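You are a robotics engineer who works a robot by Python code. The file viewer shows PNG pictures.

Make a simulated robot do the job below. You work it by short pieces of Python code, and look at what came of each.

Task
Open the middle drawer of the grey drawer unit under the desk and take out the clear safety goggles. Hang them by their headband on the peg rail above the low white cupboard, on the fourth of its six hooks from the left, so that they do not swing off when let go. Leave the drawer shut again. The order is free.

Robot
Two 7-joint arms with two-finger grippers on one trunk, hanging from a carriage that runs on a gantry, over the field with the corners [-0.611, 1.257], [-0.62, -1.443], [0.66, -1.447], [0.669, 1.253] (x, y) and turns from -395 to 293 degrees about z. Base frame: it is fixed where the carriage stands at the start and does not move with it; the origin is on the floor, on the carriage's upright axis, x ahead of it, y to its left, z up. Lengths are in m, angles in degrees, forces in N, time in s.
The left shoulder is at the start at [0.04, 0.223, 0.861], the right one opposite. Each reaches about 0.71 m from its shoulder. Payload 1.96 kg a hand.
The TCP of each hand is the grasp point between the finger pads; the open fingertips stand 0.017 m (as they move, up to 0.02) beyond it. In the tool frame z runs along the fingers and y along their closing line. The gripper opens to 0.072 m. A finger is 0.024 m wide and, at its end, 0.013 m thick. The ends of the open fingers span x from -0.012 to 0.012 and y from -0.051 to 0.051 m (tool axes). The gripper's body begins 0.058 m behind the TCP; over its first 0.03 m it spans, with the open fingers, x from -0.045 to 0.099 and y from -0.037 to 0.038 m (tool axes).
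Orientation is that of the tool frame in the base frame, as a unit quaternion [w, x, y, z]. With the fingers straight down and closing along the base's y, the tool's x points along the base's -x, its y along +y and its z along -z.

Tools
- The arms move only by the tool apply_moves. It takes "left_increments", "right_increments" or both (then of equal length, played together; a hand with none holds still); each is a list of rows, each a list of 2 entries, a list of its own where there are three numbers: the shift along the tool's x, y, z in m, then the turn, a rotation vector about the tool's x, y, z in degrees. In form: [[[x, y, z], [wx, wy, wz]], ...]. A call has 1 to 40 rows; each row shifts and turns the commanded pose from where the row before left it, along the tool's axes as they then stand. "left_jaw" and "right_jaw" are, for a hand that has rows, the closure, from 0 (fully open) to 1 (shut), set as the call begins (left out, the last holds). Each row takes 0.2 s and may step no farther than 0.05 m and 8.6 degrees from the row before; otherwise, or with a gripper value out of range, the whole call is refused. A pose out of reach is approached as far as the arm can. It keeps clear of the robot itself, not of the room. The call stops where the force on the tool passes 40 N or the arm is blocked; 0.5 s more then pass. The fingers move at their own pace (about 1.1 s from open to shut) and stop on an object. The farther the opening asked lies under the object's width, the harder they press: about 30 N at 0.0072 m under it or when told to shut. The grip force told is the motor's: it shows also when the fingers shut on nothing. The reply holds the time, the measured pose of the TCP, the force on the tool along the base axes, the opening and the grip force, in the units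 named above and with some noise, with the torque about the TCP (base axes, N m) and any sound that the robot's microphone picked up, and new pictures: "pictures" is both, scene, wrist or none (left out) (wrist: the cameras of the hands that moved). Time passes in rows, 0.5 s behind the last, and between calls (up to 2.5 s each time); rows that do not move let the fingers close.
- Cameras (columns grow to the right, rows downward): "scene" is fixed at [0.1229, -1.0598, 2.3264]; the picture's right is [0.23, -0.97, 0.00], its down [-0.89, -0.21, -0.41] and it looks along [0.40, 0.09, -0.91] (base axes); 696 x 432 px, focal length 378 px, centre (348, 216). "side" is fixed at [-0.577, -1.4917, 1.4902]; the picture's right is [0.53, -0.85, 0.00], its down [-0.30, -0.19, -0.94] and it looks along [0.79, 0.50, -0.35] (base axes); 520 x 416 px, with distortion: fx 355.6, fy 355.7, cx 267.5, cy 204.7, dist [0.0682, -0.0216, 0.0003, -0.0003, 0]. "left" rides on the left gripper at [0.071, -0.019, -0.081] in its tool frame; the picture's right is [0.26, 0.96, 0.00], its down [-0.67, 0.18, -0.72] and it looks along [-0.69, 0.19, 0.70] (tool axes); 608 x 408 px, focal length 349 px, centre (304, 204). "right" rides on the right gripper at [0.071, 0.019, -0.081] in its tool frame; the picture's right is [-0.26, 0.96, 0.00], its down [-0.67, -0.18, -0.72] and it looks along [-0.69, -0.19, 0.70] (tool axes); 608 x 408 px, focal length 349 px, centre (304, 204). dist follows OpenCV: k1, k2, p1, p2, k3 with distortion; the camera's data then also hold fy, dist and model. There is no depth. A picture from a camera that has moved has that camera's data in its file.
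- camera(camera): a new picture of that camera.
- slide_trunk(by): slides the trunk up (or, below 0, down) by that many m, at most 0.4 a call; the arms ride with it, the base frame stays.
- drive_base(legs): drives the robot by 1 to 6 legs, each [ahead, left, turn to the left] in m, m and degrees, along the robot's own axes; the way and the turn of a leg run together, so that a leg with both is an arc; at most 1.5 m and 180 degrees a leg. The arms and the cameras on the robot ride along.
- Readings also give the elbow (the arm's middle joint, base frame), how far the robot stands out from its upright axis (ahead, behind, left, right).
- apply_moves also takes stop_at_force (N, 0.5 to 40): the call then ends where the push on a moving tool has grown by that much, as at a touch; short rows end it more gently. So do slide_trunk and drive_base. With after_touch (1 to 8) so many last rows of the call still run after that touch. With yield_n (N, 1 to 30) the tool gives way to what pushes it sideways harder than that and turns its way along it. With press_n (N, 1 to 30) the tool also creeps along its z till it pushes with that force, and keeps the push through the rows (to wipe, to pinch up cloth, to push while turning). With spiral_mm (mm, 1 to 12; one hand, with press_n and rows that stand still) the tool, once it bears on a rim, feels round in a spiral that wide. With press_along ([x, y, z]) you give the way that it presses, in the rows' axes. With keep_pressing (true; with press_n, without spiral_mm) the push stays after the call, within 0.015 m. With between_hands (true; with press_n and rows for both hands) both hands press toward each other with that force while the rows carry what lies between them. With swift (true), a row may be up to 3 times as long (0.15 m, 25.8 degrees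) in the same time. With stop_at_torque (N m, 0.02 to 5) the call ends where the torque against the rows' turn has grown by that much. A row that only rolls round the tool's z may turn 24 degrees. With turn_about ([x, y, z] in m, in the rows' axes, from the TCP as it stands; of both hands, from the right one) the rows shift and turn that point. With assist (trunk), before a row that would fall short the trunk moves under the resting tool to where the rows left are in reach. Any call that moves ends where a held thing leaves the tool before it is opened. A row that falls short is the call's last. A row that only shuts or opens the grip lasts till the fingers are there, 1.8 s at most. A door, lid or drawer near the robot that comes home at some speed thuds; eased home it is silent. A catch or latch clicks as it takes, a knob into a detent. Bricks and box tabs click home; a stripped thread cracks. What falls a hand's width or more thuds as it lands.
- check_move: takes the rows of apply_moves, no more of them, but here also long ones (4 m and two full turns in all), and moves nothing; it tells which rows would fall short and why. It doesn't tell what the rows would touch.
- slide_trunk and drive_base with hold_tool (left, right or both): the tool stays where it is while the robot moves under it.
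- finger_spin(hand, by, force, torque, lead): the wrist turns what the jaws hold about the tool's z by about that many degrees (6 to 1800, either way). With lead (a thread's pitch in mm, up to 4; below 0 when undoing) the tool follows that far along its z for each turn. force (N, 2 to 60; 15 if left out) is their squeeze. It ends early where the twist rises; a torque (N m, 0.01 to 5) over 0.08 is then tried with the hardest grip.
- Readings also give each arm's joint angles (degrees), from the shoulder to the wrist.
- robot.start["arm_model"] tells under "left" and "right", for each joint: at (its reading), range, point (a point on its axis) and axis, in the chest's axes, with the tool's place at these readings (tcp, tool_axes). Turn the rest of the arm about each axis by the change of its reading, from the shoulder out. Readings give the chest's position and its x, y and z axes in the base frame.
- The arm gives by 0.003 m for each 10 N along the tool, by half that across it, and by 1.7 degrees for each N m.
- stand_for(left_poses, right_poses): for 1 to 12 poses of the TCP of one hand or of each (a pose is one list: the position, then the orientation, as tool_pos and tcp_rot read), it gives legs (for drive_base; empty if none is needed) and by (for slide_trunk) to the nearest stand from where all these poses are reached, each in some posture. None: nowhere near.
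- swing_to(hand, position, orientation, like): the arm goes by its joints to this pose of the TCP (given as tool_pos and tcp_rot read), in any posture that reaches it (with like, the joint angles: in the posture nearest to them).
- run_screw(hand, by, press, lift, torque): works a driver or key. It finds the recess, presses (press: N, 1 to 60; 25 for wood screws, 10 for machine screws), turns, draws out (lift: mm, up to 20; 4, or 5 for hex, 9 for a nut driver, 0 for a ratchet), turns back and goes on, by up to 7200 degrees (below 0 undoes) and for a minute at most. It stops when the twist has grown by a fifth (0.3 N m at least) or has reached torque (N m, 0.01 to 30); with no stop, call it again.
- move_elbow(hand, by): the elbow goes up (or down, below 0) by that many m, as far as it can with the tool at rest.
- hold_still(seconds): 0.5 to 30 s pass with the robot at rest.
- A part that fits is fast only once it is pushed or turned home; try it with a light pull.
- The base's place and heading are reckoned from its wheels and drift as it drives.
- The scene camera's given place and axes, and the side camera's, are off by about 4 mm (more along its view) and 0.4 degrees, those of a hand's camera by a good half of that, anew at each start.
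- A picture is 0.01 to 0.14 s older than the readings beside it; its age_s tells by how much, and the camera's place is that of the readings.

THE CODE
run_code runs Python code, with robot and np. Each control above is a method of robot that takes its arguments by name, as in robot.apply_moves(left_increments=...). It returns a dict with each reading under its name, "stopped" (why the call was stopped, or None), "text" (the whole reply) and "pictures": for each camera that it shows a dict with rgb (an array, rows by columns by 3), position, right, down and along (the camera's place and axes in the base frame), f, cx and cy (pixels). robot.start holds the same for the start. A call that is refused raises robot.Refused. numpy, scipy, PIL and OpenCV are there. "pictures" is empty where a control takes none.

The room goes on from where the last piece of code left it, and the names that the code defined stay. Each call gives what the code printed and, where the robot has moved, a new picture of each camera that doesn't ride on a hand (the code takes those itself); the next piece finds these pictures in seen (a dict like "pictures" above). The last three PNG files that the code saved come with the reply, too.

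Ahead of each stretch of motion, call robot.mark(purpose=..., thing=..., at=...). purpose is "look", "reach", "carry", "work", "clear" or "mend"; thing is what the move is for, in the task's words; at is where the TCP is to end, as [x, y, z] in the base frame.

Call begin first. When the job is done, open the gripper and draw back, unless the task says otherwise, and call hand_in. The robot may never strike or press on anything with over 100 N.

Request:
begin()

```text
The code runs in /workdir/runs/start0.
clock: 0.0
left_tool_pos: [0.3113, -0.0201, 0.6389]
left_tcp_rot: [-0.001, 0.0, 1.0, -0.001]
left_contact_force: [0.0, -0.3, 0.3]
left_wrist_torque: [0.0, -0.02, 0.02]
left_gripper_width: 0.0721
left_finger_force: 0.1
left_joint angles: [118.2, -6.2, 63.7, 101.2, 55.9, -22.1, 17.6]
left_elbow: [0.2715, 0.1719, 0.9725]
right_tool_pos: [0.2195, -0.2971, 0.5755]
right_tcp_rot: [0.0, 0.0, 1.0, -0.001]
right_contact_force: [0.1, -0.9, -0.2]
right_wrist_torque: [0.01, -0.01, 0.0]
right_gripper_width: 0.0722
right_finger_force: 0.0
right_joint angles: [137.1, 17.8, -14.4, 142.6, 2.8, 8.3, -22.2]
right_elbow: [0.2264, -0.31, 1.0231]
trunk travel left (down, up): [-0.184, 0.656]
robot x, y, heading: [-0.0039, 0.0012, 0.1]
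stands out: [0.356, 0.094, 0.279, 0.369]
chest position: [0.0013, 0.0008, 0.8611]
chest axes: [[1.0, 0.0, 0.0], [0.0, 1.0, 0.0], [0.0, 0.0, 1.0]]
at 0 s; pictures: scene, side
```

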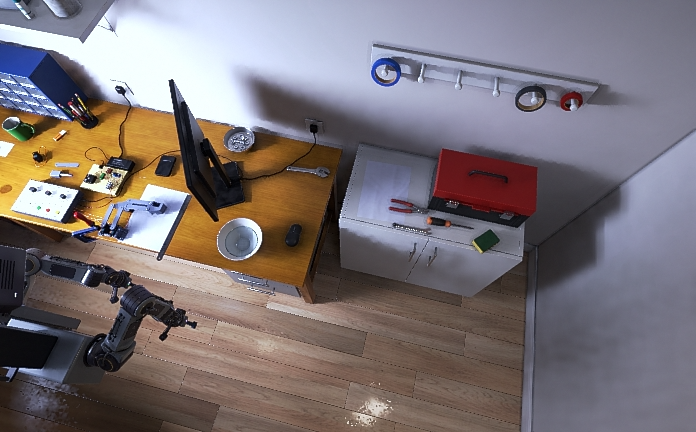

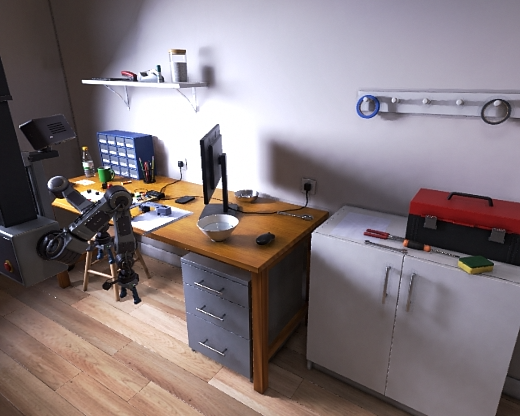

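```python
import numpy as np, json
from PIL import Image
s=robot.start
print(s.keys())
for k,v in s.items():
    if k not in('pictures','text'): print(k, v)
for k,p in s['pictures'].items():
    print(k,{a:(b if a!='rgb' else b.shape) for a,b in p.items()})
def crop(p,box,sc,name):
    im=Image.fromarray(p['rgb'] if isinstance(p,dict) else p).crop(box)
    im=im.resize((im.width*sc,im.height*sc),Image.LANCZOS); im.save(name); return im
P=s['pictures']
crop(P['side'],(160,220,340,416),5,'a.png')
crop(P['scene'],(350,20,630,140),4,'b.png')
crop(P['side'],(340,70,520,140),6,'c.png')
```

```text
dict_keys(['stopped', 'text', 'clock', 'left_tool_pos', 'left_tcp_rot', 'left_contact_force', 'left_wrist_torque', 'left_gripper_width', 'left_finger_force', 'left_joint angles', 'left_elbow', 'right_tool_pos', 'right_tcp_rot', 'right_contact_force', 'right_wrist_torque', 'right_gripper_width', 'right_finger_force', 'right_joint angles', 'right_elbow', 'trunk travel left (down, up)', 'robot x, y, heading', 'stands out', 'chest position', 'chest axes', 'pictures', 'arm_model'])
stopped None
clock 0.0
left_tool_pos [0.3113, -0.0201, 0.6389]
left_tcp_rot [-0.001, 0.0, 1.0, -0.001]
left_contact_force [0.0, -0.3, 0.3]
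left_wrist_torque [0.0, -0.02, 0.02]
left_gripper_width 0.0721
left_finger_force 0.1
left_joint angles [118.2, -6.2, 63.7, 101.2, 55.9, -22.1, 17.6]
left_elbow [0.2715, 0.1719, 0.9725]
right_tool_pos [0.2195, -0.2971, 0.5755]
right_tcp_rot [0.0, 0.0, 1.0, -0.001]
right_contact_force [0.1, -0.9, -0.2]
right_wrist_torque [0.01, -0.01, 0.0]
right_gripper_width 0.0722
right_finger_force 0.0
right_joint angles [137.1, 17.8, -14.4, 142.6, 2.8, 8.3, -22.2]
right_elbow [0.2264, -0.31, 1.0231]
trunk travel left (down, up) [-0.184, 0.656]
robot x, y, heading [-0.0039, 0.0012, 0.1]
stands out [0.356, 0.094, 0.279, 0.369]
chest position [0.0013, 0.0008, 0.8611]
chest axes [[1.0, 0.0, 0.0], [0.0, 1.0, 0.0], [0.0, 0.0, 1.0]]
arm_model {'left': {'at': [118.17, -6.15, 63.73, 101.24, 55.91, -22.09, 17.59], 'range': [[-66.0, 170.0], [-23.0, 147.0], [-147.0, 147.0], [2.0, 144.0], [-84.0, 84.0], [-115.0, 115.0], [-172.0, 172.0]], 'point': [[0.04, 0.1579, 0.0], [0.04, 0.2227, 0.0], [0.1085, 0.2143, 0.0367], [0.2719, 0.17, 0.1102], [0.2864, -0.0119, 0.0148], [0.3112, -0.0198, -0.0495], [0.3112, -0.0198, -0.1045]], 'axis': [[0.0, -1.0, 0.0], [-0.472, 0.0, 0.8816], [-0.8765, 0.1072, -0.4693], [0.4651, 0.44, -0.7682], [0.8839, -0.2789, 0.3754], [-0.3013, -0.9535, 0.0011], [0.001, 0.0008, 1.0]], 'slides': [False, False, False, False, False, False, False], 'tcp': [0.311, -0.0199, -0.2225], 'tool_axes': [[-1.0, -0.0009, 0.001], [-0.0009, 1.0, -0.0008], [-0.001, -0.0008, -1.0]]}, 'right': {'at': [137.06, 17.79, -14.37, 142.57, 2.76, 8.31, -22.15], 'range': [[-66.0, 170.0], [-23.0, 147.0], [-147.0, 147.0], [2.0, 144.0], [-84.0, 84.0], [-115.0, 115.0], [-172.0, 172.0]], 'point': [[0.04, -0.1579, 0.0], [0.04, -0.2227, 0.0], [0.0907, -0.2466, 0.0545], [0.2273, -0.3088, 0.1618], [0.2292, -0.299, -0.0438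], [0.2199, -0.2952, -0.1125], [0.2199, -0.2952, -0.1675]], 'axis': [[0.0, -1.0, 0.0], [0.7321, 0.0, -0.6812], [0.6487, -0.3055, 0.6971], [0.3832, 0.9224, 0.0476], [-0.9164, 0.3733, 0.1444], [-0.3772, -0.9261, 0.0001], [0.0001, -0.0001, -1.0]], 'slides': [False, False, False, False, False, False, False], 'tcp': [0.2199, -0.2953, -0.2855], 'tool_axes': [[-1.0, 0.0002, -0.0001], [0.0002, 1.0, -0.0001], [0.0001, -0.0001, -1.0]]}}
scene {'position': array([ 0.1229, -1.0598,  2.3264]), 'right': array([ 0.2284, -0.9736,  0.    ]), 'down': array([-0.8874, -0.2081, -0.4114]), 'along': array([ 0.4005,  0.0939, -0.9115]), 'f': 378.1, 'cx': 348.0, 'cy': 216.0, 'age_s': 0.121, 'rgb': (432, 696, 3)}
right {'position': array([ 0.1484, -0.2756,  0.6582]), 'right': array([ 2.622e-01,  9.650e-01, -9.000e-04]), 'down': array([ 0.675 , -0.1827,  0.7148]), 'along': array([ 0.6896, -0.1879, -0.6994]), 'f': 349.1, 'cx': 304.0, 'cy': 204.0, 'age_s': 0.033, 'rgb': (408, 608, 3)}
left {'position': array([ 0.2407, -0.0383,  0.7203]), 'right': array([-2.636e-01,  9.646e-01,  4.000e-04]), 'down': array([0.674 , 0.1839, 0.7155]), 'along': array([ 0.6901,  0.1889, -0.6986]), 'f': 349.1, 'cx': 304.0, 'cy': 204.0, 'age_s': 0.053, 'rgb': (408, 608, 3)}
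side {'position': array([-0.577 , -1.4917,  1.4902]), 'right': array([ 0.5321, -0.8467,  0.    ]), 'down': array([-0.2994, -0.1882, -0.9354]), 'along': array([ 0.792 ,  0.4977, -0.3537]), 'f': 355.6, 'cx': 267.5, 'cy': 204.7, 'fy': 355.7, 'dist': array([ 0.0682, -0.0216,  0.0003, -0.0003,  0.    ]), 'model': 'radial', 'age_s': 0.119, 'rgb': (416, 520, 3)}
at 0 s; pictures: a.png, b.png, c.png
```

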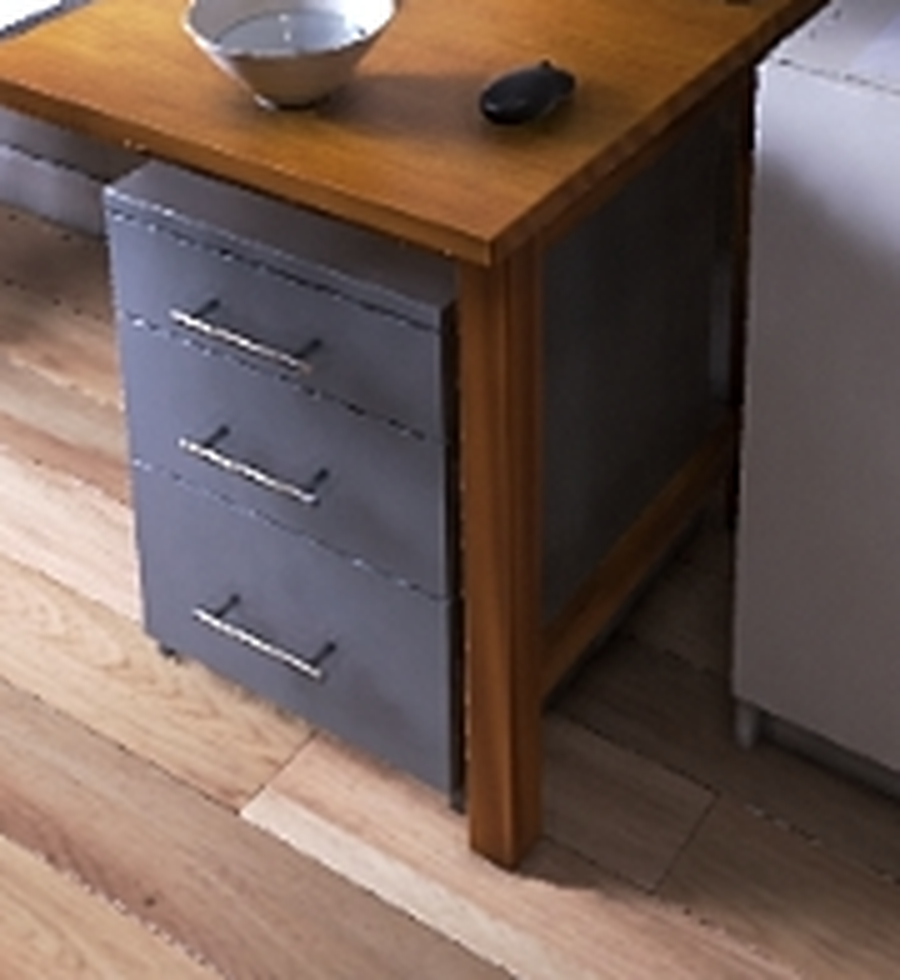

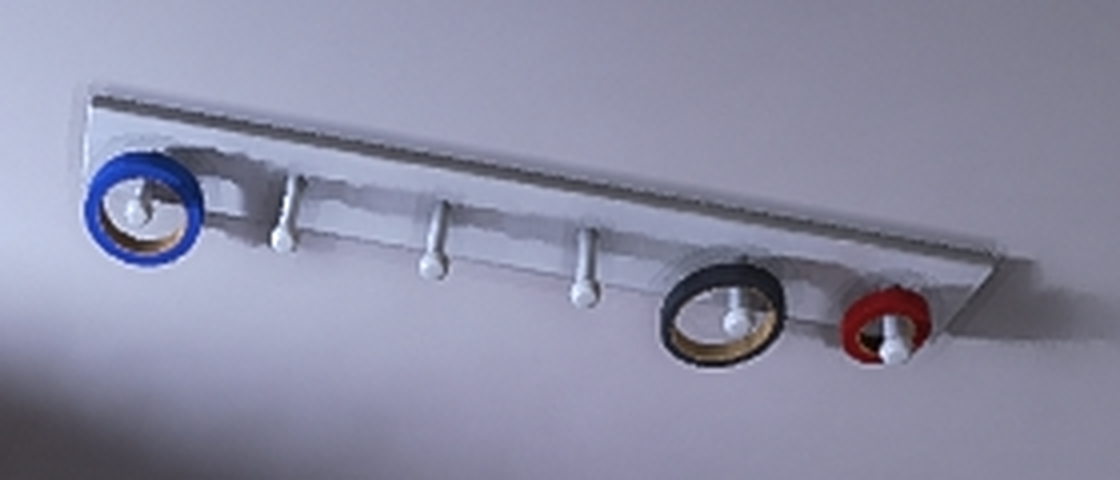

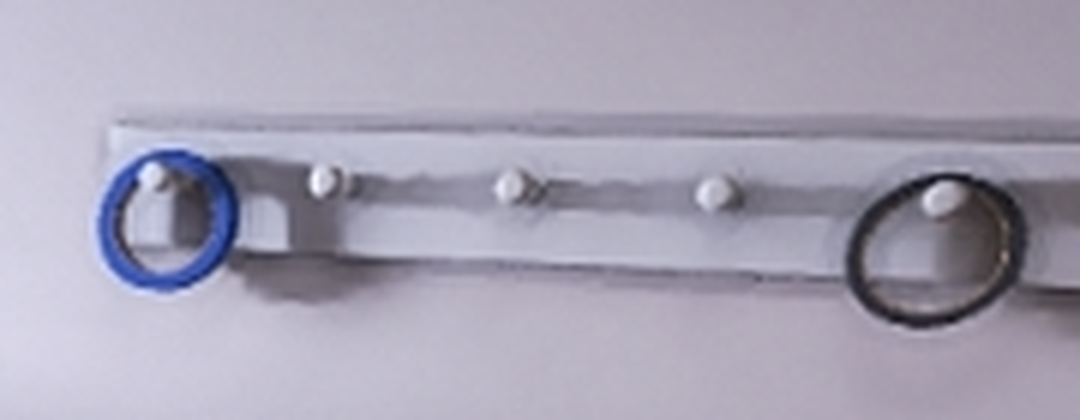

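```python
import cv2
from scipy.spatial.transform import Rotation as Rot
np.set_printoptions(precision=4,suppress=True)
def ray(p,u,v):
    if 'dist' in p and p.get('dist') is not None:
        K=np.array([[p['f'],0,p['cx']],[0,p.get('fy',p['f']),p['cy']],[0,0,1.]])
        x,y=cv2.undistortPoints(np.array([[[u,v]]],float),K,np.array(p['dist'],float))[0,0]
    else: x,y=(u-p['cx'])/p['f'],(v-p['cy'])/p['f']
    d=x*np.array(p['right'])+y*np.array(p['down'])+np.array(p['along'])
    return np.array(p['position'],float),d/np.linalg.norm(d)
def proj(p,X):
    d=np.array(X)-p['position']; z=d@p['along']; x=d@p['right']/z; y=d@p['down']/z
    if p.get('dist') is not None:
        k=p['dist']; r2=x*x+y*y; f=1+k[0]*r2+k[1]*r2*r2
        x,y=x*f+2*k[2]*x*y+k[3]*(r2+2*x*x), y*f+k[2]*(r2+2*y*y)+2*k[3]*x*y
    return np.array([p['cx']+p['f']*x,p['cy']+p.get('fy',p['f'])*y])
def tri(obs):
    A=np.zeros((3,3));b=np.zeros(3);rs=[]
    for p,u,v in obs:
        o,d=ray(p,u,v);M=np.eye(3)-np.outer(d,d);A+=M;b+=M@o;rs.append((o,M))
    X=np.linalg.solve(A,b)
    return X,[round(float(np.linalg.norm(M@(X-o))),4) for o,M in rs]
def onplane(p,u,v,ax,val):
    o,d=ray(p,u,v);return o+d*(val-o[ax])/d[ax]
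sc,sd=P['scene'],P['side']
pegs_sc=[(138,211),(283,238),(433,265),(585,292),(738,321)]
pegs_sd=[(153,176),(323,181),(512,186),(715,192),(942,199)]
for a,b in zip(pegs_sc,pegs_sd):
    print(tri([(sc,350+a[0]/4,20+a[1]/4),(sd,340+b[0]/6,70+b[1]/6)]))
print('rail corner',tri([(sc,350+92/4,20+104/4),(sd,340+110/6,70+125/6)]))
crop(sc,(200,240,330,320),8,'a.png')
Image.fromarray(np.hstack([P['left']['rgb'],P['right']['rgb']])).save('b.png')
crop(sd,(175,270,245,370),10,'c.png')
```

```text
(array([ 1.0955, -0.9626,  1.3599]), [0.0039, 0.0039])
(array([ 1.0938, -1.0871,  1.36  ]), [0.0044, 0.0044])
(array([ 1.0932, -1.2133,  1.3601]), [0.0049, 0.0049])
(array([ 1.0927, -1.3378,  1.36  ]), [0.0043, 0.0043])
(array([ 1.0917, -1.4626,  1.359 ]), [0.0051, 0.0051])
rail corner (array([ 1.1715, -0.9027,  1.3919]), [0.0014, 0.0014])
at 0 s; pictures: a.png, b.png, c.png
```

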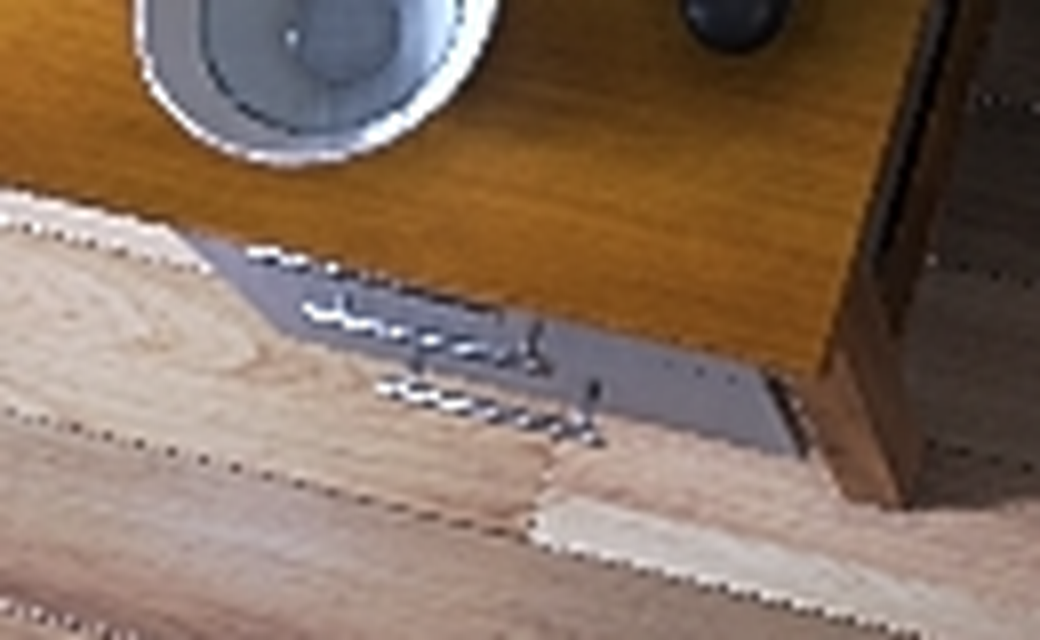

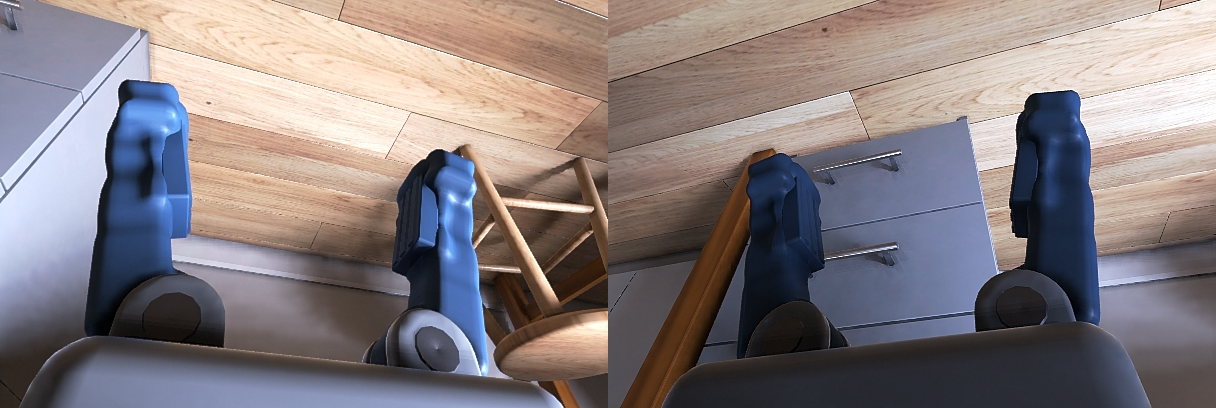

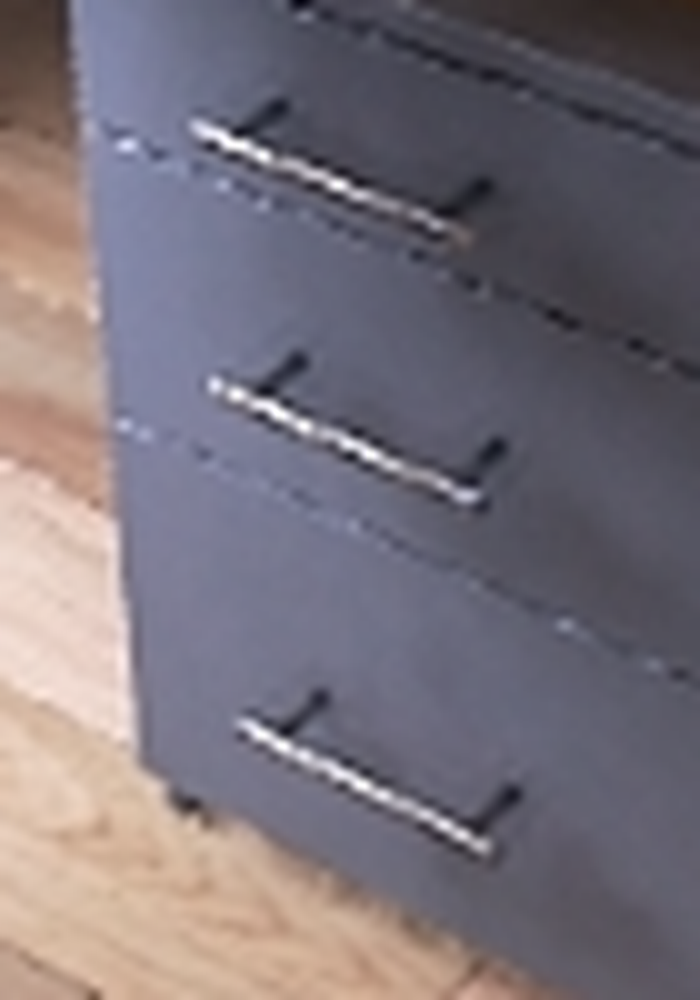

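```python
rc=P['right'];lc=P['left']
S=lambda x,y:(sc,200+x/8,240+y/8)
D=lambda x,y:(sd,175+x/10,270+y/10)
D2=lambda x,y:(sd,160+x/5,220+y/5)
print('mid L',tri([S(304,308),D(208,381)]), tri([S(304,308),D(208,381),(rc,898-608,245)]),tri([D(208,381),(rc,898-608,245)]))
print('mid R',tri([S(552,366),D(484,499)]))
print('bot L',tri([S(376,385),D(238,722)]),tri([S(376,385),D(238,722),(rc,901-608,152)]))
print('bot R',tri([S(606,440),D(493,850)]))
print('top L',tri([S(247,251),D(192,125)]))
print('mid post R base',tri([S(538,322),D(503,443)]))
print('desk corner',tri([S(826,375),D2(491,243)]))
print('unit bottom R',tri([S(803,457),D2(448,793)]))
print('unit bottom L',tri([S(286,335),D2(145,630)]),tri([D2(145,630),(rc,966-608,120)]))
crop(rc,(180,90,420,360),4,'a.png')
```

```text
mid L (array([ 0.5023, -0.3787,  0.3642]), [0.0068, 0.0068]) (array([ 0.4971, -0.3864,  0.3747]), [0.0091, 0.0067, 0.0033]) (array([ 0.5002, -0.391 ,  0.3714]), [0.0011, 0.0011])
mid R (array([ 0.5035, -0.5524,  0.3644]), [0.0086, 0.0086])
bot L (array([ 0.5025, -0.3775,  0.1521]), [0.0097, 0.0097]) (array([ 0.4969, -0.3874,  0.169 ]), [0.0125, 0.0098, 0.0049])
bot R (array([ 0.5002, -0.5518,  0.1567]), [0.0077, 0.0077])
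top L (array([ 0.4985, -0.3857,  0.518 ]), [0.0064, 0.0064])
mid post R base (array([ 0.5292, -0.5398,  0.3747]), [0.0119, 0.0119])
desk corner (array([ 0.4571, -0.7918,  0.7442]), [0.0051, 0.0051])
unit bottom R (array([ 0.5426, -0.6729,  0.0361]), [0.0081, 0.0081])
unit bottom L (array([ 0.5418, -0.2613,  0.0422]), [0.0085, 0.0085]) (array([ 0.5451, -0.2717,  0.0461]), [0.0017, 0.0017])
at 0 s; pictures: a.png
```

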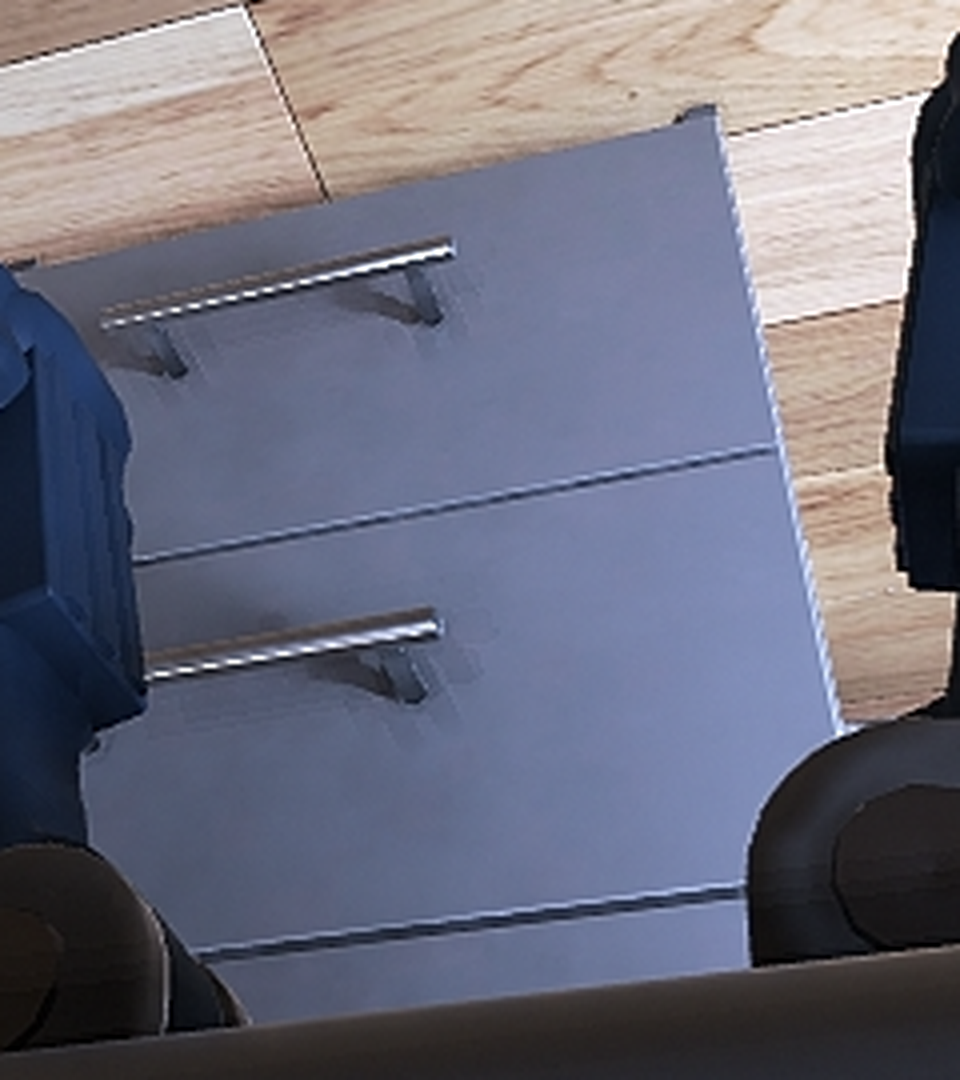

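```python
from scipy.optimize import least_squares
AM=s['arm_model']
def fk(hand,q,pts=False):
    m=AM[hand];R=np.eye(3);t=np.zeros(3);ps=[]
    for i in range(7):
        a=np.array(m['axis'][i]);a/=np.linalg.norm(a);p=np.array(m['point'][i])
        ps.append(R@p+t)
        Ri=Rot.from_rotvec(a*np.radians(q[i]-m['at'][i])).as_matrix()
        t=t+R@(p-Ri@p);R=R@Ri
    T=R@np.array(m['tcp'])+t;Rt=R@np.array(m['tool_axes']).T
    return (T,Rt,np.array(ps)) if pts else (T,Rt)
def Rz(d): return Rot.from_euler('z',d,degrees=True).as_matrix()
def ik(hand,pos,R,stand,q0,w=0.0005):
    # stand=(x,y,heading,chest z)
    C=Rz(stand[2]);c=np.array([stand[0],stand[1],stand[3]])
    p=C.T@(np.array(pos)-c);Rc=C.T@R
    rg=np.array(AM[hand]['range']);q0=np.clip(np.array(q0,float),rg[:,0]+1.1,rg[:,1]-1.1)
    def f(q):
        T,Rt=fk(hand,q)
        return np.r_[(T-p)*10,Rot.from_matrix(Rt@Rc.T).as_rotvec()*2,w*(q-q0)*0.2]
    r=least_squares(f,q0,bounds=(rg[:,0]+1,rg[:,1]-1))
    T,Rt,ps=fk(hand,r.x,True)
    return r.x,np.linalg.norm(T-p),np.degrees(np.linalg.norm(Rot.from_matrix(Rt@Rc.T).as_rotvec())),ps@C.T+c
def q2R(q): return Rot.from_quat([q[1],q[2],q[3],q[0]]).as_matrix()
def R2q(R):
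    q=Rot.from_matrix(R).as_quat();return [q[3],q[0],q[1],q[2]]
def frame(z,x):
    z=np.array(z,float);z/=np.linalg.norm(z);x=np.array(x,float);x-=z*(x@z);x/=np.linalg.norm(x)
    return np.c_[x,np.cross(z,x),z]
for h in('left','right'):
    print(h,fk(h,[0,0,0,2,0,0,0],True)); print(fk(h,[0,0,0,90,0,0,0],True))
print('floor corner',onplane(sc,530,252,2,0), 'right wall',onplane(sc,521,425,2,0))
print('cupboard top FL',tri([(sc,340,217),(sd,312,233)]))
print('cupboard top BL',tri([(sc,359,143),(sd,345,205)]))
print('toolbox top FL',tri([(sc,434,195),(sd,410,204)]),tri([(sc,441,149),(sd,421,188)]))
print('bowl',tri([(sc,240,239),(sd,218,224)]))
crop(sd,(0,100,180,330),4,'a.png');crop(sc,(0,230,220,400),4,'b.png')
```

```text
left (array([ 0.0243,  0.2227, -0.7077]), array([[-0.9994, -0.0001, -0.035 ],
       [-0.0001,  1.    , -0.    ],
       [ 0.035 , -0.    , -0.9994]]), array([[ 0.04  ,  0.1579,  0.    ],
       [ 0.04  ,  0.2227,  0.    ],
       [ 0.04  ,  0.2227, -0.0782],
       [ 0.0122,  0.2227, -0.2606],
       [ 0.0328,  0.2227, -0.4655],
       [ 0.0304,  0.2227, -0.5348],
       [ 0.0285,  0.2228, -0.5898]]))
(array([-0.4342,  0.2227, -0.2883]), array([[ 0.0001, -0.0001, -1.    ],
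       [ 0.0001,  1.    , -0.0001],
       [ 1.    , -0.0001,  0.0001]]), array([[ 0.04  ,  0.1579,  0.    ],
       [ 0.04  ,  0.2227,  0.    ],
       [ 0.04  ,  0.2227, -0.0782],
       [ 0.0122,  0.2227, -0.2606],
       [-0.1918,  0.2227, -0.2884],
       [-0.2612,  0.2227, -0.2883],
       [-0.3162,  0.2227, -0.2884]]))
right (array([ 0.0244, -0.2227, -0.7077]), array([[-0.9994,  0.0001, -0.0349],
       [ 0.0001,  1.    ,  0.0001],
       [ 0.0349,  0.0001, -0.9994]]), array([[ 0.04  , -0.1579,  0.    ],
       [ 0.04  , -0.2227,  0.    ],
       [ 0.04  , -0.2227, -0.0782],
       [ 0.0123, -0.2226, -0.2606],
       [ 0.0329, -0.2226, -0.4654],
       [ 0.0305, -0.2226, -0.5348],
       [ 0.0285, -0.2226, -0.5897]]))
(array([-0.4341, -0.2227, -0.2883]), array([[-0.    ,  0.0001, -1.    ],
       [-0.0001,  1.    ,  0.0001],
       [ 1.    ,  0.0001, -0.    ]]), array([[ 0.04  , -0.1579,  0.    ],
       [ 0.04  , -0.2227,  0.    ],
       [ 0.04  , -0.2227, -0.0782],
       [ 0.0123, -0.2226, -0.2606],
       [-0.1917, -0.2226, -0.2884],
       [-0.2611, -0.2226, -0.2883],
       [-0.3161, -0.2226, -0.2883]]))
floor corner [ 1.1652 -2.0253  0.    ] right wall [ 0.1525 -2.0129  0.    ]
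cupboard top FL (array([ 0.7872, -0.8714,  0.7895]), [0.0039, 0.0039])
cupboard top BL (array([ 1.1894, -0.8728,  0.7978]), [0.0081, 0.0081])
toolbox top FL (array([ 0.891 , -1.2456,  0.9724]), [0.0093, 0.0093]) (array([ 1.1136, -1.2444,  0.979 ]), [0.0102, 0.0102])
bowl (array([ 0.5777, -0.4881,  0.8235]), [0.006, 0.006])
at 0 s; pictures: a.png, b.png
```

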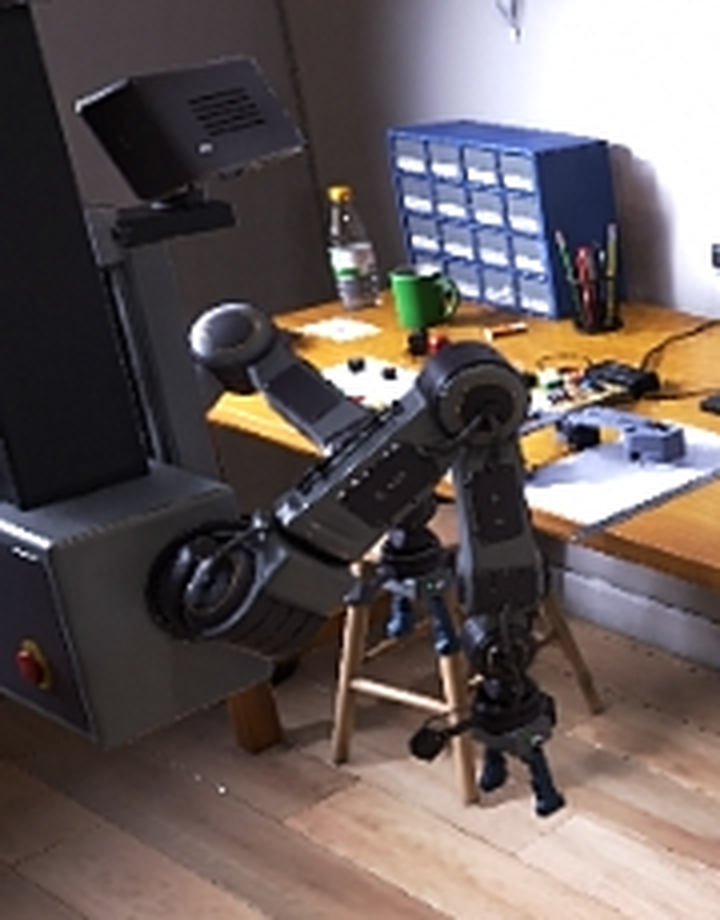

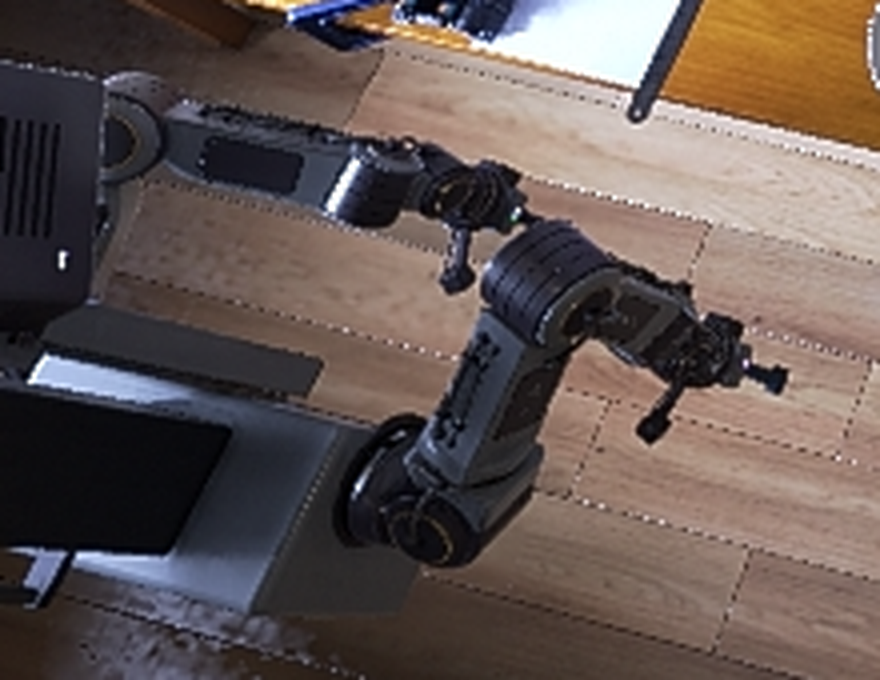

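```python
qL=s['left_joint angles'];qR=s['right_joint angles']
def hframe(tilt,side):
    t=np.radians(tilt);return frame([np.cos(t),0,-np.sin(t)],[0,side,0])
for stand in [(-0.10,-0.65,20,0.72),(-0.10,-0.62,0,0.72),(-0.05,-0.65,20,0.72),(-0.08,-0.70,30,0.72)]:
  print('STAND',stand)
  for side in(1,-1):
    q=qL
    for x in(0.42,0.5,0.3,0.12):
        q,e,a,ps=ik('left',[x,-0.472,0.371],hframe(25,side),stand,q)
        print(' L',side,x,q.round(0),round(e,3),round(a,1),'elbow',ps[3].round(2))
  for g in[(0.3,-0.38,0.33),(0.38,-0.47,0.33),(0.25,-0.58,0.33)]:
        q,e,a,ps=ik('right',g,frame([0,0,-1],[-1,0,0]),stand,qR)
        print(' R',g,q.round(0),round(e,3),round(a,1),'elbow',ps[3].round(2))
```

```text
STAND (-0.1, -0.65, 20, 0.72)
 L 1 0.42 [ 86. -22.   7.  60.   7.  39. -93.] 0.0 0.0 elbow [ 0.12 -0.44  0.68]
 L 1 0.5 [  63.  -18.   35.   12.    0.   12. -134.] 0.02 0.5 elbow [ 0.09 -0.45  0.59]
 L 1 0.3 [  89.   -2.   22.   96.  -16.   66. -133.] 0.0 0.0 elbow [ 0.11 -0.36  0.69]
 L 1 0.12 [  84.  -20.    5.  125.  -10.  106. -106.] 0.0 0.0 elbow [ 0.12 -0.43  0.67]
 L -1 0.42 [74.  1. 46. 60. -7. 39. 32.] 0.0 0.0 elbow [ 0.1  -0.36  0.63]
 L -1 0.5 [ 63. -18.  36.  12.  -0.  12.  45.] 0.02 0.5 elbow [ 0.09 -0.45  0.59]
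 L -1 0.3 [ 88.  -1.  23.  96. -18.  66.  45.] 0.0 0.0 elbow [ 0.11 -0.35  0.69]
 L -1 0.12 [ 84. -21.   5. 125. -11. 106.  74.] 0.0 0.0 elbow [ 0.12 -0.43  0.67]
 R (0.3, -0.38, 0.33) [ 77. -22.  58.  35.  50. -12.  -3.] 0.049 14.3 elbow [ 0.18 -0.66  0.66]
 R (0.38, -0.47, 0.33) [ 68. -22. -13.   6. -11. -59.  55.] 0.021 4.7 elbow [ 0.19 -0.69  0.6 ]
 R (0.25, -0.58, 0.33) [103. -15.  23.  89.  20. -13.  35.] 0.0 0.0 elbow [ 0.22 -0.69  0.75]
STAND (-0.1, -0.62, 0, 0.72)
 L 1 0.42 [ 92. -22.  -3.  83.  29.  50. -54.] 0.0 0.0 elbow [ 0.18 -0.49  0.7 ]
 L 1 0.5 [ 84. -19. -12.  57.  16.  33. -64.] 0.0 0.0 elbow [ 0.18 -0.48  0.67]
 L 1 0.3 [ 87.  10.  30. 109.  34.  84. -88.] 0.0 0.0 elbow [ 0.2  -0.37  0.68]
 L 1 0.12 [  74.    3.   17.  129.    0.  114. -107.] 0.014 5.3 elbow [ 0.18 -0.39  0.62]
 L -1 0.42 [85. 16. 33. 85. -3. 60. 51.] 0.0 0.0 elbow [ 0.19 -0.34  0.68]
 L -1 0.5 [79. 10. 38. 58.  2. 41. 52.] 0.0 0.0 elbow [ 0.19 -0.37  0.65]
 L -1 0.3 [ 89.  10.  21. 110.  -3.  84.  63.] 0.0 0.0 elbow [ 0.2  -0.36  0.69]
 L -1 0.12 [ 74.   3.  17. 129.   0. 114.  73.] 0.014 5.3 elbow [ 0.18 -0.39  0.62]
 R (0.3, -0.38, 0.33) [ 42. -22. 123.  45.  41.  57. -79.] 0.076 21.5 elbow [ 0.11 -0.72  0.56]
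 R (0.38, -0.47, 0.33) [  48.  -22.  142.   32.   34.   62. -104.] 0.06 15.2 elbow [ 0.13 -0.73  0.58]
 R (0.25, -0.58, 0.33) [ 91. -22.  40.  68.  42. -18.   8.] 0.0 0.0 elbow [ 0.18 -0.73  0.7 ]
STAND (-0.05, -0.65, 20, 0.72)
 L 1 0.42 [ 92. -22.   9.  78.   9.  51. -90.] 0.0 0.0 elbow [ 0.17 -0.44  0.7 ]
 L 1 0.5 [ 80. -22.   6.  45.   5.  30. -96.] 0.0 0.0 elbow [ 0.16 -0.44  0.65]
 L 1 0.3 [ 93. -14.  17. 107.  10.  78. -97.] 0.0 0.0 elbow [ 0.17 -0.41  0.71]
 L 1 0.12 [  77.  -17.    7.  128.    0.  114. -101.] 0.004 1.5 elbow [ 0.16 -0.42  0.64]
 L -1 0.42 [ 80.   4.  38.  78. -12.  51.  35.] 0.0 0.0 elbow [ 0.15 -0.34  0.65]
 L -1 0.5 [72. -6. 43. 45. -4. 31. 38.] 0.0 0.0 elbow [ 0.15 -0.39  0.62]
 L -1 0.3 [ 91.  -8.  13. 106. -23.  77.  50.] 0.0 0.0 elbow [ 0.17 -0.38  0.7 ]
 L -1 0.12 [ 77. -17.   6. 128.  -0. 114.  79.] 0.004 1.5 elbow [ 0.16 -0.42  0.64]
 R (0.3, -0.38, 0.33) [ 44. -22. 141.  38.  40.  70. -77.] 0.033 9.8 elbow [ 0.19 -0.68  0.57]
 R (0.38, -0.47, 0.33) [ 82. -22.  31.  36.  39. -35.  11.] 0.014 4.5 elbow [ 0.24 -0.66  0.66]
 R (0.25, -0.58, 0.33) [104. -18.  27.  98.  22.  -6.  42.] 0.0 0.0 elbow [ 0.26 -0.67  0.76]
STAND (-0.08, -0.7, 30, 0.72)
 L 1 0.42 [  83.  -22.    6.   53.   -5.   33. -105.] 0.0 0.0 elbow [ 0.1  -0.46  0.66]
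 L 1 0.5 [  64.  -22.   23.   12.   -3.    8. -126.] 0.034 0.7 elbow [ 0.07 -0.48  0.59]
 L 1 0.3 [  91.   -8.   13.   92.  -25.   58. -133.] 0.0 0.0 elbow [ 0.09 -0.4   0.7 ]
 L 1 0.12 [  84.  -22.  -15.  117.  -83.   80. -166.] 0.028 11.0 elbow [ 0.1  -0.45  0.67]
 L -1 0.42 [ 70.  -2.  51.  52. -11.  27.  20.] 0.0 0.0 elbow [ 0.06 -0.39  0.61]
 L -1 0.5 [ 53. -20. 134.  12.  -0.   2. -61.] 0.034 0.5 elbow [ 0.07 -0.48  0.59]
 L -1 0.3 [ 32. -11.  57.   3. -52.   2.   7.] 0.073 20.0 elbow [-0.01 -0.49  0.5 ]
 L -1 0.12 [  9.  -1.  67.   3. -83.  -9.   0.] 0.111 26.5 elbow [-0.12 -0.5   0.46]
 R (0.3, -0.38, 0.33) [ 81. -22.  42.  35.  40. -25.  17.] 0.045 13.0 elbow [ 0.21 -0.66  0.66]
 R (0.38, -0.47, 0.33) [ 71. -21.  -7.  12.   0. -58.  52.] 0.011 2.5 elbow [ 0.21 -0.68  0.62]
 R (0.25, -0.58, 0.33) [103. -13.  25.  92.  22. -11.  44.] 0.0 0.0 elbow [ 0.25 -0.69  0.75]
at 0 s; pictures: none, as the robot has not moved
```

```python
def margin(hand,q):
    rg=np.array(AM[hand]['range']);return float(np.min(np.minimum(q-rg[:,0],rg[:,1]-q)))
import itertools
for stand in [(-0.08,-0.52,0,0.70),(-0.08,-0.56,10,0.70),(-0.05,-0.55,10,0.70),(-0.05,-0.58,15,0.70),(-0.04,-0.50,0,0.72),(-0.07,-0.52,10,0.70)]:
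  print('STAND',stand)
  for side in(1,-1):
    q=qL;out=[]
    for x in(0.42,0.5,0.3,0.18,0.12):
        q,e,a,ps=ik('left',[x,-0.472,0.371],hframe(30,side),stand,q)
        out.append((x,round(e,3),round(a,1),int(margin('left',q)),int(q[3]),int(q[6])))
    print(' L',side,out)
  for gx in(0.25,0.36):
    out=[]
    for gy in(-0.36,-0.42,-0.48,-0.54,-0.6):
        q,e,a,ps=ik('right',[gx,gy,0.33],frame([0,0,-1],[-1,0,0]),stand,qR)
        out.append((gy,round(e,3),round(a,1)))
    print(' R',gx,out)
```

```text
STAND (-0.08, -0.52, 0, 0.7)
 L 1 [(0.42, np.float64(0.0), np.float64(0.0), 1, 81, -64), (0.5, np.float64(0.0), np.float64(0.0), 1, 56, -77), (0.3, np.float64(0.003), np.float64(1.1), 1, 100, -33), (0.18, np.float64(0.039), np.float64(16.9), 1, 119, -25), (0.12, np.float64(0.055), np.float64(24.7), 1, 126, -23)]
 L -1 [(0.42, np.float64(0.0), np.float64(0.0), 30, 83, 61), (0.5, np.float64(0.0), np.float64(0.0), 23, 57, 54), (0.3, np.float64(0.0), np.float64(0.0), 25, 108, 49), (0.18, np.float64(0.0), np.float64(0.0), 1, 121, 52), (0.12, np.float64(0.017), np.float64(6.4), 1, 126, 49)]
 R 0.25 [(-0.36, np.float64(0.026), np.float64(9.6)), (-0.42, np.float64(0.005), np.float64(1.7)), (-0.48, np.float64(0.0), np.float64(0.0)), (-0.54, np.float64(0.0), np.float64(0.0)), (-0.6, np.float64(0.0), np.float64(0.0))]
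 R 0.36 [(-0.36, np.float64(0.047), np.float64(14.2)), (-0.42, np.float64(0.031), np.float64(9.6)), (-0.48, np.float64(0.01), np.float64(3.3)), (-0.54, np.float64(0.0), np.float64(0.0)), (-0.6, np.float64(0.0), np.float64(0.0))]
STAND (-0.08, -0.56, 10, 0.7)
 L 1 [(0.42, np.float64(0.0), np.float64(0.0), 1, 76, -80), (0.5, np.float64(0.0), np.float64(0.0), 1, 44, -94), (0.3, np.float64(0.0), np.float64(0.0), 23, 103, -89), (0.18, np.float64(0.0), np.float64(0.0), 9, 122, -114), (0.12, np.float64(0.004), np.float64(1.4), 1, 128, -126)]
 L -1 [(0.42, np.float64(0.0), np.float64(0.0), 24, 78, 52), (0.5, np.float64(0.0), np.float64(0.0), 14, 45, 46), (0.3, np.float64(0.0), np.float64(0.0), 33, 106, 50), (0.18, np.float64(0.0), np.float64(0.0), 10, 123, 54), (0.12, np.float64(0.004), np.float64(1.4), 1, 128, 53)]
 R 0.25 [(-0.36, np.float64(0.022), np.float64(8.4)), (-0.42, np.float64(0.001), np.float64(0.3)), (-0.48, np.float64(0.0), np.float64(0.0)), (-0.54, np.float64(0.0), np.float64(0.0)), (-0.6, np.float64(0.0), np.float64(0.0))]
 R 0.36 [(-0.36, np.float64(0.047), np.float64(14.0)), (-0.42, np.float64(0.022), np.float64(7.1)), (-0.48, np.float64(0.0), np.float64(0.1)), (-0.54, np.float64(0.0), np.float64(0.0)), (-0.6, np.float64(0.0), np.float64(0.0))]
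STAND (-0.05, -0.55, 10, 0.7)
 L 1 [(0.42, np.float64(0.0), np.float64(0.0), 1, 83, -76), (0.5, np.float64(0.0), np.float64(0.0), 1, 57, -91), (0.3, np.float64(0.0), np.float64(0.0), 28, 109, -114), (0.18, np.float64(0.0), np.float64(0.0), 3, 124, -119), (0.12, np.float64(0.013), np.float64(5.2), 1, 129, -126)]
 L -1 [(0.42, np.float64(0.0), np.float64(0.0), 24, 85, 56), (0.5, np.float64(0.0), np.float64(0.0), 17, 58, 50), (0.3, np.float64(0.0), np.float64(0.0), 28, 110, 50), (0.18, np.float64(0.0), np.float64(0.0), 4, 125, 55), (0.12, np.float64(0.013), np.float64(5.2), 1, 129, 53)]
 R 0.25 [(-0.36, np.float64(0.017), np.float64(6.2)), (-0.42, np.float64(0.0), np.float64(0.0)), (-0.48, np.float64(0.0), np.float64(0.0)), (-0.54, np.float64(0.0), np.float64(0.0)), (-0.6, np.float64(0.0), np.float64(0.0))]
 R 0.36 [(-0.36, np.float64(0.028), np.float64(8.5)), (-0.42, np.float64(0.012), np.float64(3.9)), (-0.48, np.float64(0.0), np.float64(0.0)), (-0.54, np.float64(0.0), np.float64(0.0)), (-0.6, np.float64(0.0), np.float64(0.0))]
STAND (-0.05, -0.58, 15, 0.7)
 L 1 [(0.42, np.float64(0.0), np.float64(0.0), 1, 82, -83), (0.5, np.float64(0.0), np.float64(0.0), 1, 54, -97), (0.3, np.float64(0.0), np.float64(0.0), 26, 109, -105), (0.18, np.float64(0.0), np.float64(0.0), 8, 126, -115), (0.12, np.float64(0.006), np.float64(2.5), 1, 131, -121)]
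 L -1 [(0.42, np.float64(0.0), np.float64(0.0), 24, 83, 51), (0.5, np.float64(0.0), np.float64(0.0), 15, 54, 46), (0.3, np.float64(0.0), np.float64(0.0), 30, 111, 51), (0.18, np.float64(0.0), np.float64(0.0), 9, 127, 58), (0.12, np.float64(0.006), np.float64(2.5), 1, 131, 58)]
 R 0.25 [(-0.36, np.float64(0.019), np.float64(7.1)), (-0.42, np.float64(0.0), np.float64(0.0)), (-0.48, np.float64(0.0), np.float64(0.0)), (-0.54, np.float64(0.0), np.float64(0.0)), (-0.6, np.float64(0.0), np.float64(0.0))]
 R 0.36 [(-0.36, np.float64(0.037), np.float64(11.3)), (-0.42, np.float64(0.012), np.float64(4.0)), (-0.48, np.float64(0.0), np.float64(0.0)), (-0.54, np.float64(0.0), np.float64(0.0)), (-0.6, np.float64(0.0), np.float64(0.0))]
STAND (-0.04, -0.5, 0, 0.72)
 L 1 [(0.42, np.float64(0.0), np.float64(0.0), 1, 81, -62), (0.5, np.float64(0.0), np.float64(0.0), 1, 61, -77), (0.3, np.float64(0.015), np.float64(5.6), 1, 98, -36), (0.18, np.float64(0.05), np.float64(21.2), 1, 114, -30), (0.12, np.float64(0.067), np.float64(28.6), 1, 119, -29)]
 L -1 [(0.42, np.float64(0.0), np.float64(0.0), 28, 85, 62), (0.5, np.float64(0.0), np.float64(0.0), 22, 63, 55), (0.3, np.float64(0.0), np.float64(0.0), 19, 107, 50), (0.18, np.float64(0.007), np.float64(2.4), 1, 117, 47), (0.12, np.float64(0.025), np.float64(9.2), 1, 119, 51)]
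 R 0.25 [(-0.36, np.float64(0.015), np.float64(5.7)), (-0.42, np.float64(0.0), np.float64(0.0)), (-0.48, np.float64(0.0), np.float64(0.0)), (-0.54, np.float64(0.0), np.float64(0.0)), (-0.6, np.float64(0.0), np.float64(0.0))]
 R 0.36 [(-0.36, np.float64(0.03), np.float64(9.4)), (-0.42, np.float64(0.005), np.float64(1.9)), (-0.48, np.float64(0.0), np.float64(0.0)), (-0.54, np.float64(0.0), np.float64(0.0)), (-0.6, np.float64(0.0), np.float64(0.0))]
STAND (-0.07, -0.52, 10, 0.7)
 L 1 [(0.42, np.float64(0.0), np.float64(0.0), 1, 72, -86), (0.5, np.float64(0.0), np.float64(0.0), 1, 39, -109), (0.3, np.float64(0.0), np.float64(0.0), 27, 101, -115), (0.18, np.float64(0.0), np.float64(0.0), 6, 118, -122), (0.12, np.float64(0.008), np.float64(2.9), 1, 123, -133)]
 L -1 [(0.42, np.float64(0.0), np.float64(0.0), 18, 74, 56), (0.5, np.float64(0.0), np.float64(0.0), 8, 41, 47), (0.3, np.float64(0.0), np.float64(0.0), 29, 103, 48), (0.18, np.float64(0.0), np.float64(0.0), 7, 119, 50), (0.12, np.float64(0.008), np.float64(2.9), 1, 123, 46)]
 R 0.25 [(-0.36, np.float64(0.007), np.float64(2.6)), (-0.42, np.float64(0.0), np.float64(0.0)), (-0.48, np.float64(0.0), np.float64(0.0)), (-0.54, np.float64(0.0), np.float64(0.0)), (-0.6, np.float64(0.0), np.float64(0.0))]
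 R 0.36 [(-0.36, np.float64(0.028), np.float64(8.8)), (-0.42, np.float64(0.005), np.float64(1.7)), (-0.48, np.float64(0.0), np.float64(0.0)), (-0.54, np.float64(0.0), np.float64(0.0)), (-0.6, np.float64(0.0), np.float64(0.0))]
at 0 s; pictures: none, as the robot has not moved
```

```python
from scipy.spatial.transform import Slerp, RotationSpline
from scipy.interpolate import CubicSpline, PchipInterpolator
last=dict(s)
def upd(r,show=True):
    global last
    last={**last,**{k:v for k,v in r.items() if k!='pictures'}}
    if show: print(r['text'])
    return r
def pose(h): return np.array(last[h+'_tool_pos']),q2R(last[h+'_tcp_rot'])
def stand_now():
    b=last['robot x, y, heading'];c=last['chest position'];return (c[0],c[1],b[2],c[2])
def leg_to(x,y,h):
    bx,by,bh=last['robot x, y, heading'];th=np.radians(h-bh)
    d=Rz(bh)[:2,:2].T@np.array([x-bx,y-by])
    V=np.eye(2) if abs(th)<1e-6 else np.array([[np.sin(th),-(1-np.cos(th))],[1-np.cos(th),np.sin(th)]])/th
    a=np.linalg.solve(V,d);return [float(a[0]),float(a[1]),float(h-bh)]
def path(start,wps,v=0.035,w=7.0,n=None,ease=True):
    ps=np.array([start[0]]+[np.array(a,float) for a,b in wps]);Rs=Rot.from_matrix(np.array([start[1]]+[b for a,b in wps]))
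    seg=[max(np.linalg.norm(ps[i+1]-ps[i])/v,np.degrees((Rs[i].inv()*Rs[i+1]).magnitude())/w,1e-3) for i in range(len(wps))]
    t=np.r_[0,np.cumsum(seg)]
    fp=PchipInterpolator(t,ps) if len(wps)>1 else (lambda u:ps[0]+np.outer(u/t[-1],ps[1]-ps[0]))
    fr=Slerp(t,Rs)
    if n is None: n=int(np.ceil(t[-1]))+(2 if ease else 0)
    wt=np.ones(n)
    if ease and n>=5: wt[0]=wt[-1]=0.35;wt[1]=wt[-2]=0.75
    u=np.clip(np.cumsum(wt)/wt.sum()*t[-1],0,t[-1])
    return list(zip(fp(u),fr(u).as_matrix()))
def rows_of(start,poses):
    p,R=start;rows=[]
    for p2,R2 in poses:
        rows.append([(R.T@(p2-p)).tolist(),np.degrees(Rot.from_matrix(R.T@R2).as_rotvec()).tolist()]);p,R=p2,R2
    return rows
def plan(h,wps,**k):
    st=pose(h);return rows_of(st,path(st,wps,**k))
ZERO=[[0,0,0],[0,0,0]]
def save(p,name,scl=2,marks=()):
    im=cv2.resize(p['rgb'],None,fx=scl,fy=scl,interpolation=cv2.INTER_CUBIC)
    for X in marks:
        u=proj(p,X)*scl;cv2.drawMarker(im,(int(u[0]),int(u[1])),(255,0,0),cv2.MARKER_CROSS,10,1)
    Image.fromarray(im).save(name)
robot.mark(purpose="reach",thing="handle of the middle drawer",at=[0.5,-0.472,0.371])
leg=leg_to(-0.07,-0.54,10);print(leg)
r=upd(robot.drive_base(legs=[leg]),False);print(r['stopped'])
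r=upd(robot.slide_trunk(by=-0.155))
R1=robot.camera(camera='right')['pictures']['right'];L1=robot.camera(camera='left')['pictures']['left']
H=[[0.5,-0.391,0.371],[0.5,-0.556,0.371]]
save(L1,'a.png',2,H);save(R1,'b.png',2,H)
```

```text
[-0.11362386915260055, -0.5339447163039732, 9.9]
None
clock: 5.8
left_tool_pos: [0.2448, -0.5118, 0.4854]
left_tcp_rot: [-0.001, -0.084, 0.996, -0.001]
left_contact_force: [0.1, -0.7, 0.2]
left_wrist_torque: [0.02, -0.01, 0.01]
left_gripper_width: 0.0721
left_finger_force: 0.0
left_joint angles: [118.2, -6.1, 63.7, 101.2, 55.9, -22.1, 17.5]
left_elbow: [0.1755, -0.3317, 0.8183]
right_tool_pos: [0.2016, -0.7989, 0.4223]
right_tcp_rot: [0.001, -0.084, 0.996, 0.0]
right_contact_force: [0.1, -0.1, -0.4]
right_wrist_torque: [0.05, -0.02, -0.03]
right_gripper_width: 0.0722
right_finger_force: 0.0
right_joint angles: [137.2, 17.7, -14.5, 142.6, 2.7, 8.3, -22.2]
right_elbow: [0.2153, -0.8119, 0.8691]
trunk travel left (down, up): [-0.029, 0.811]
robot x, y, heading: [-0.0617, -0.5439, 10.0]
stands out: [0.356, 0.094, 0.279, 0.369]
chest position: [-0.0643, -0.5443, 0.7072]
chest axes: [[0.9858, 0.1682, -0.0003], [-0.1682, 0.9858, 0.0001], [0.0003, -0.0001, 1.0]]
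at 6 s; pictures: scene, side, a.png, b.png
```

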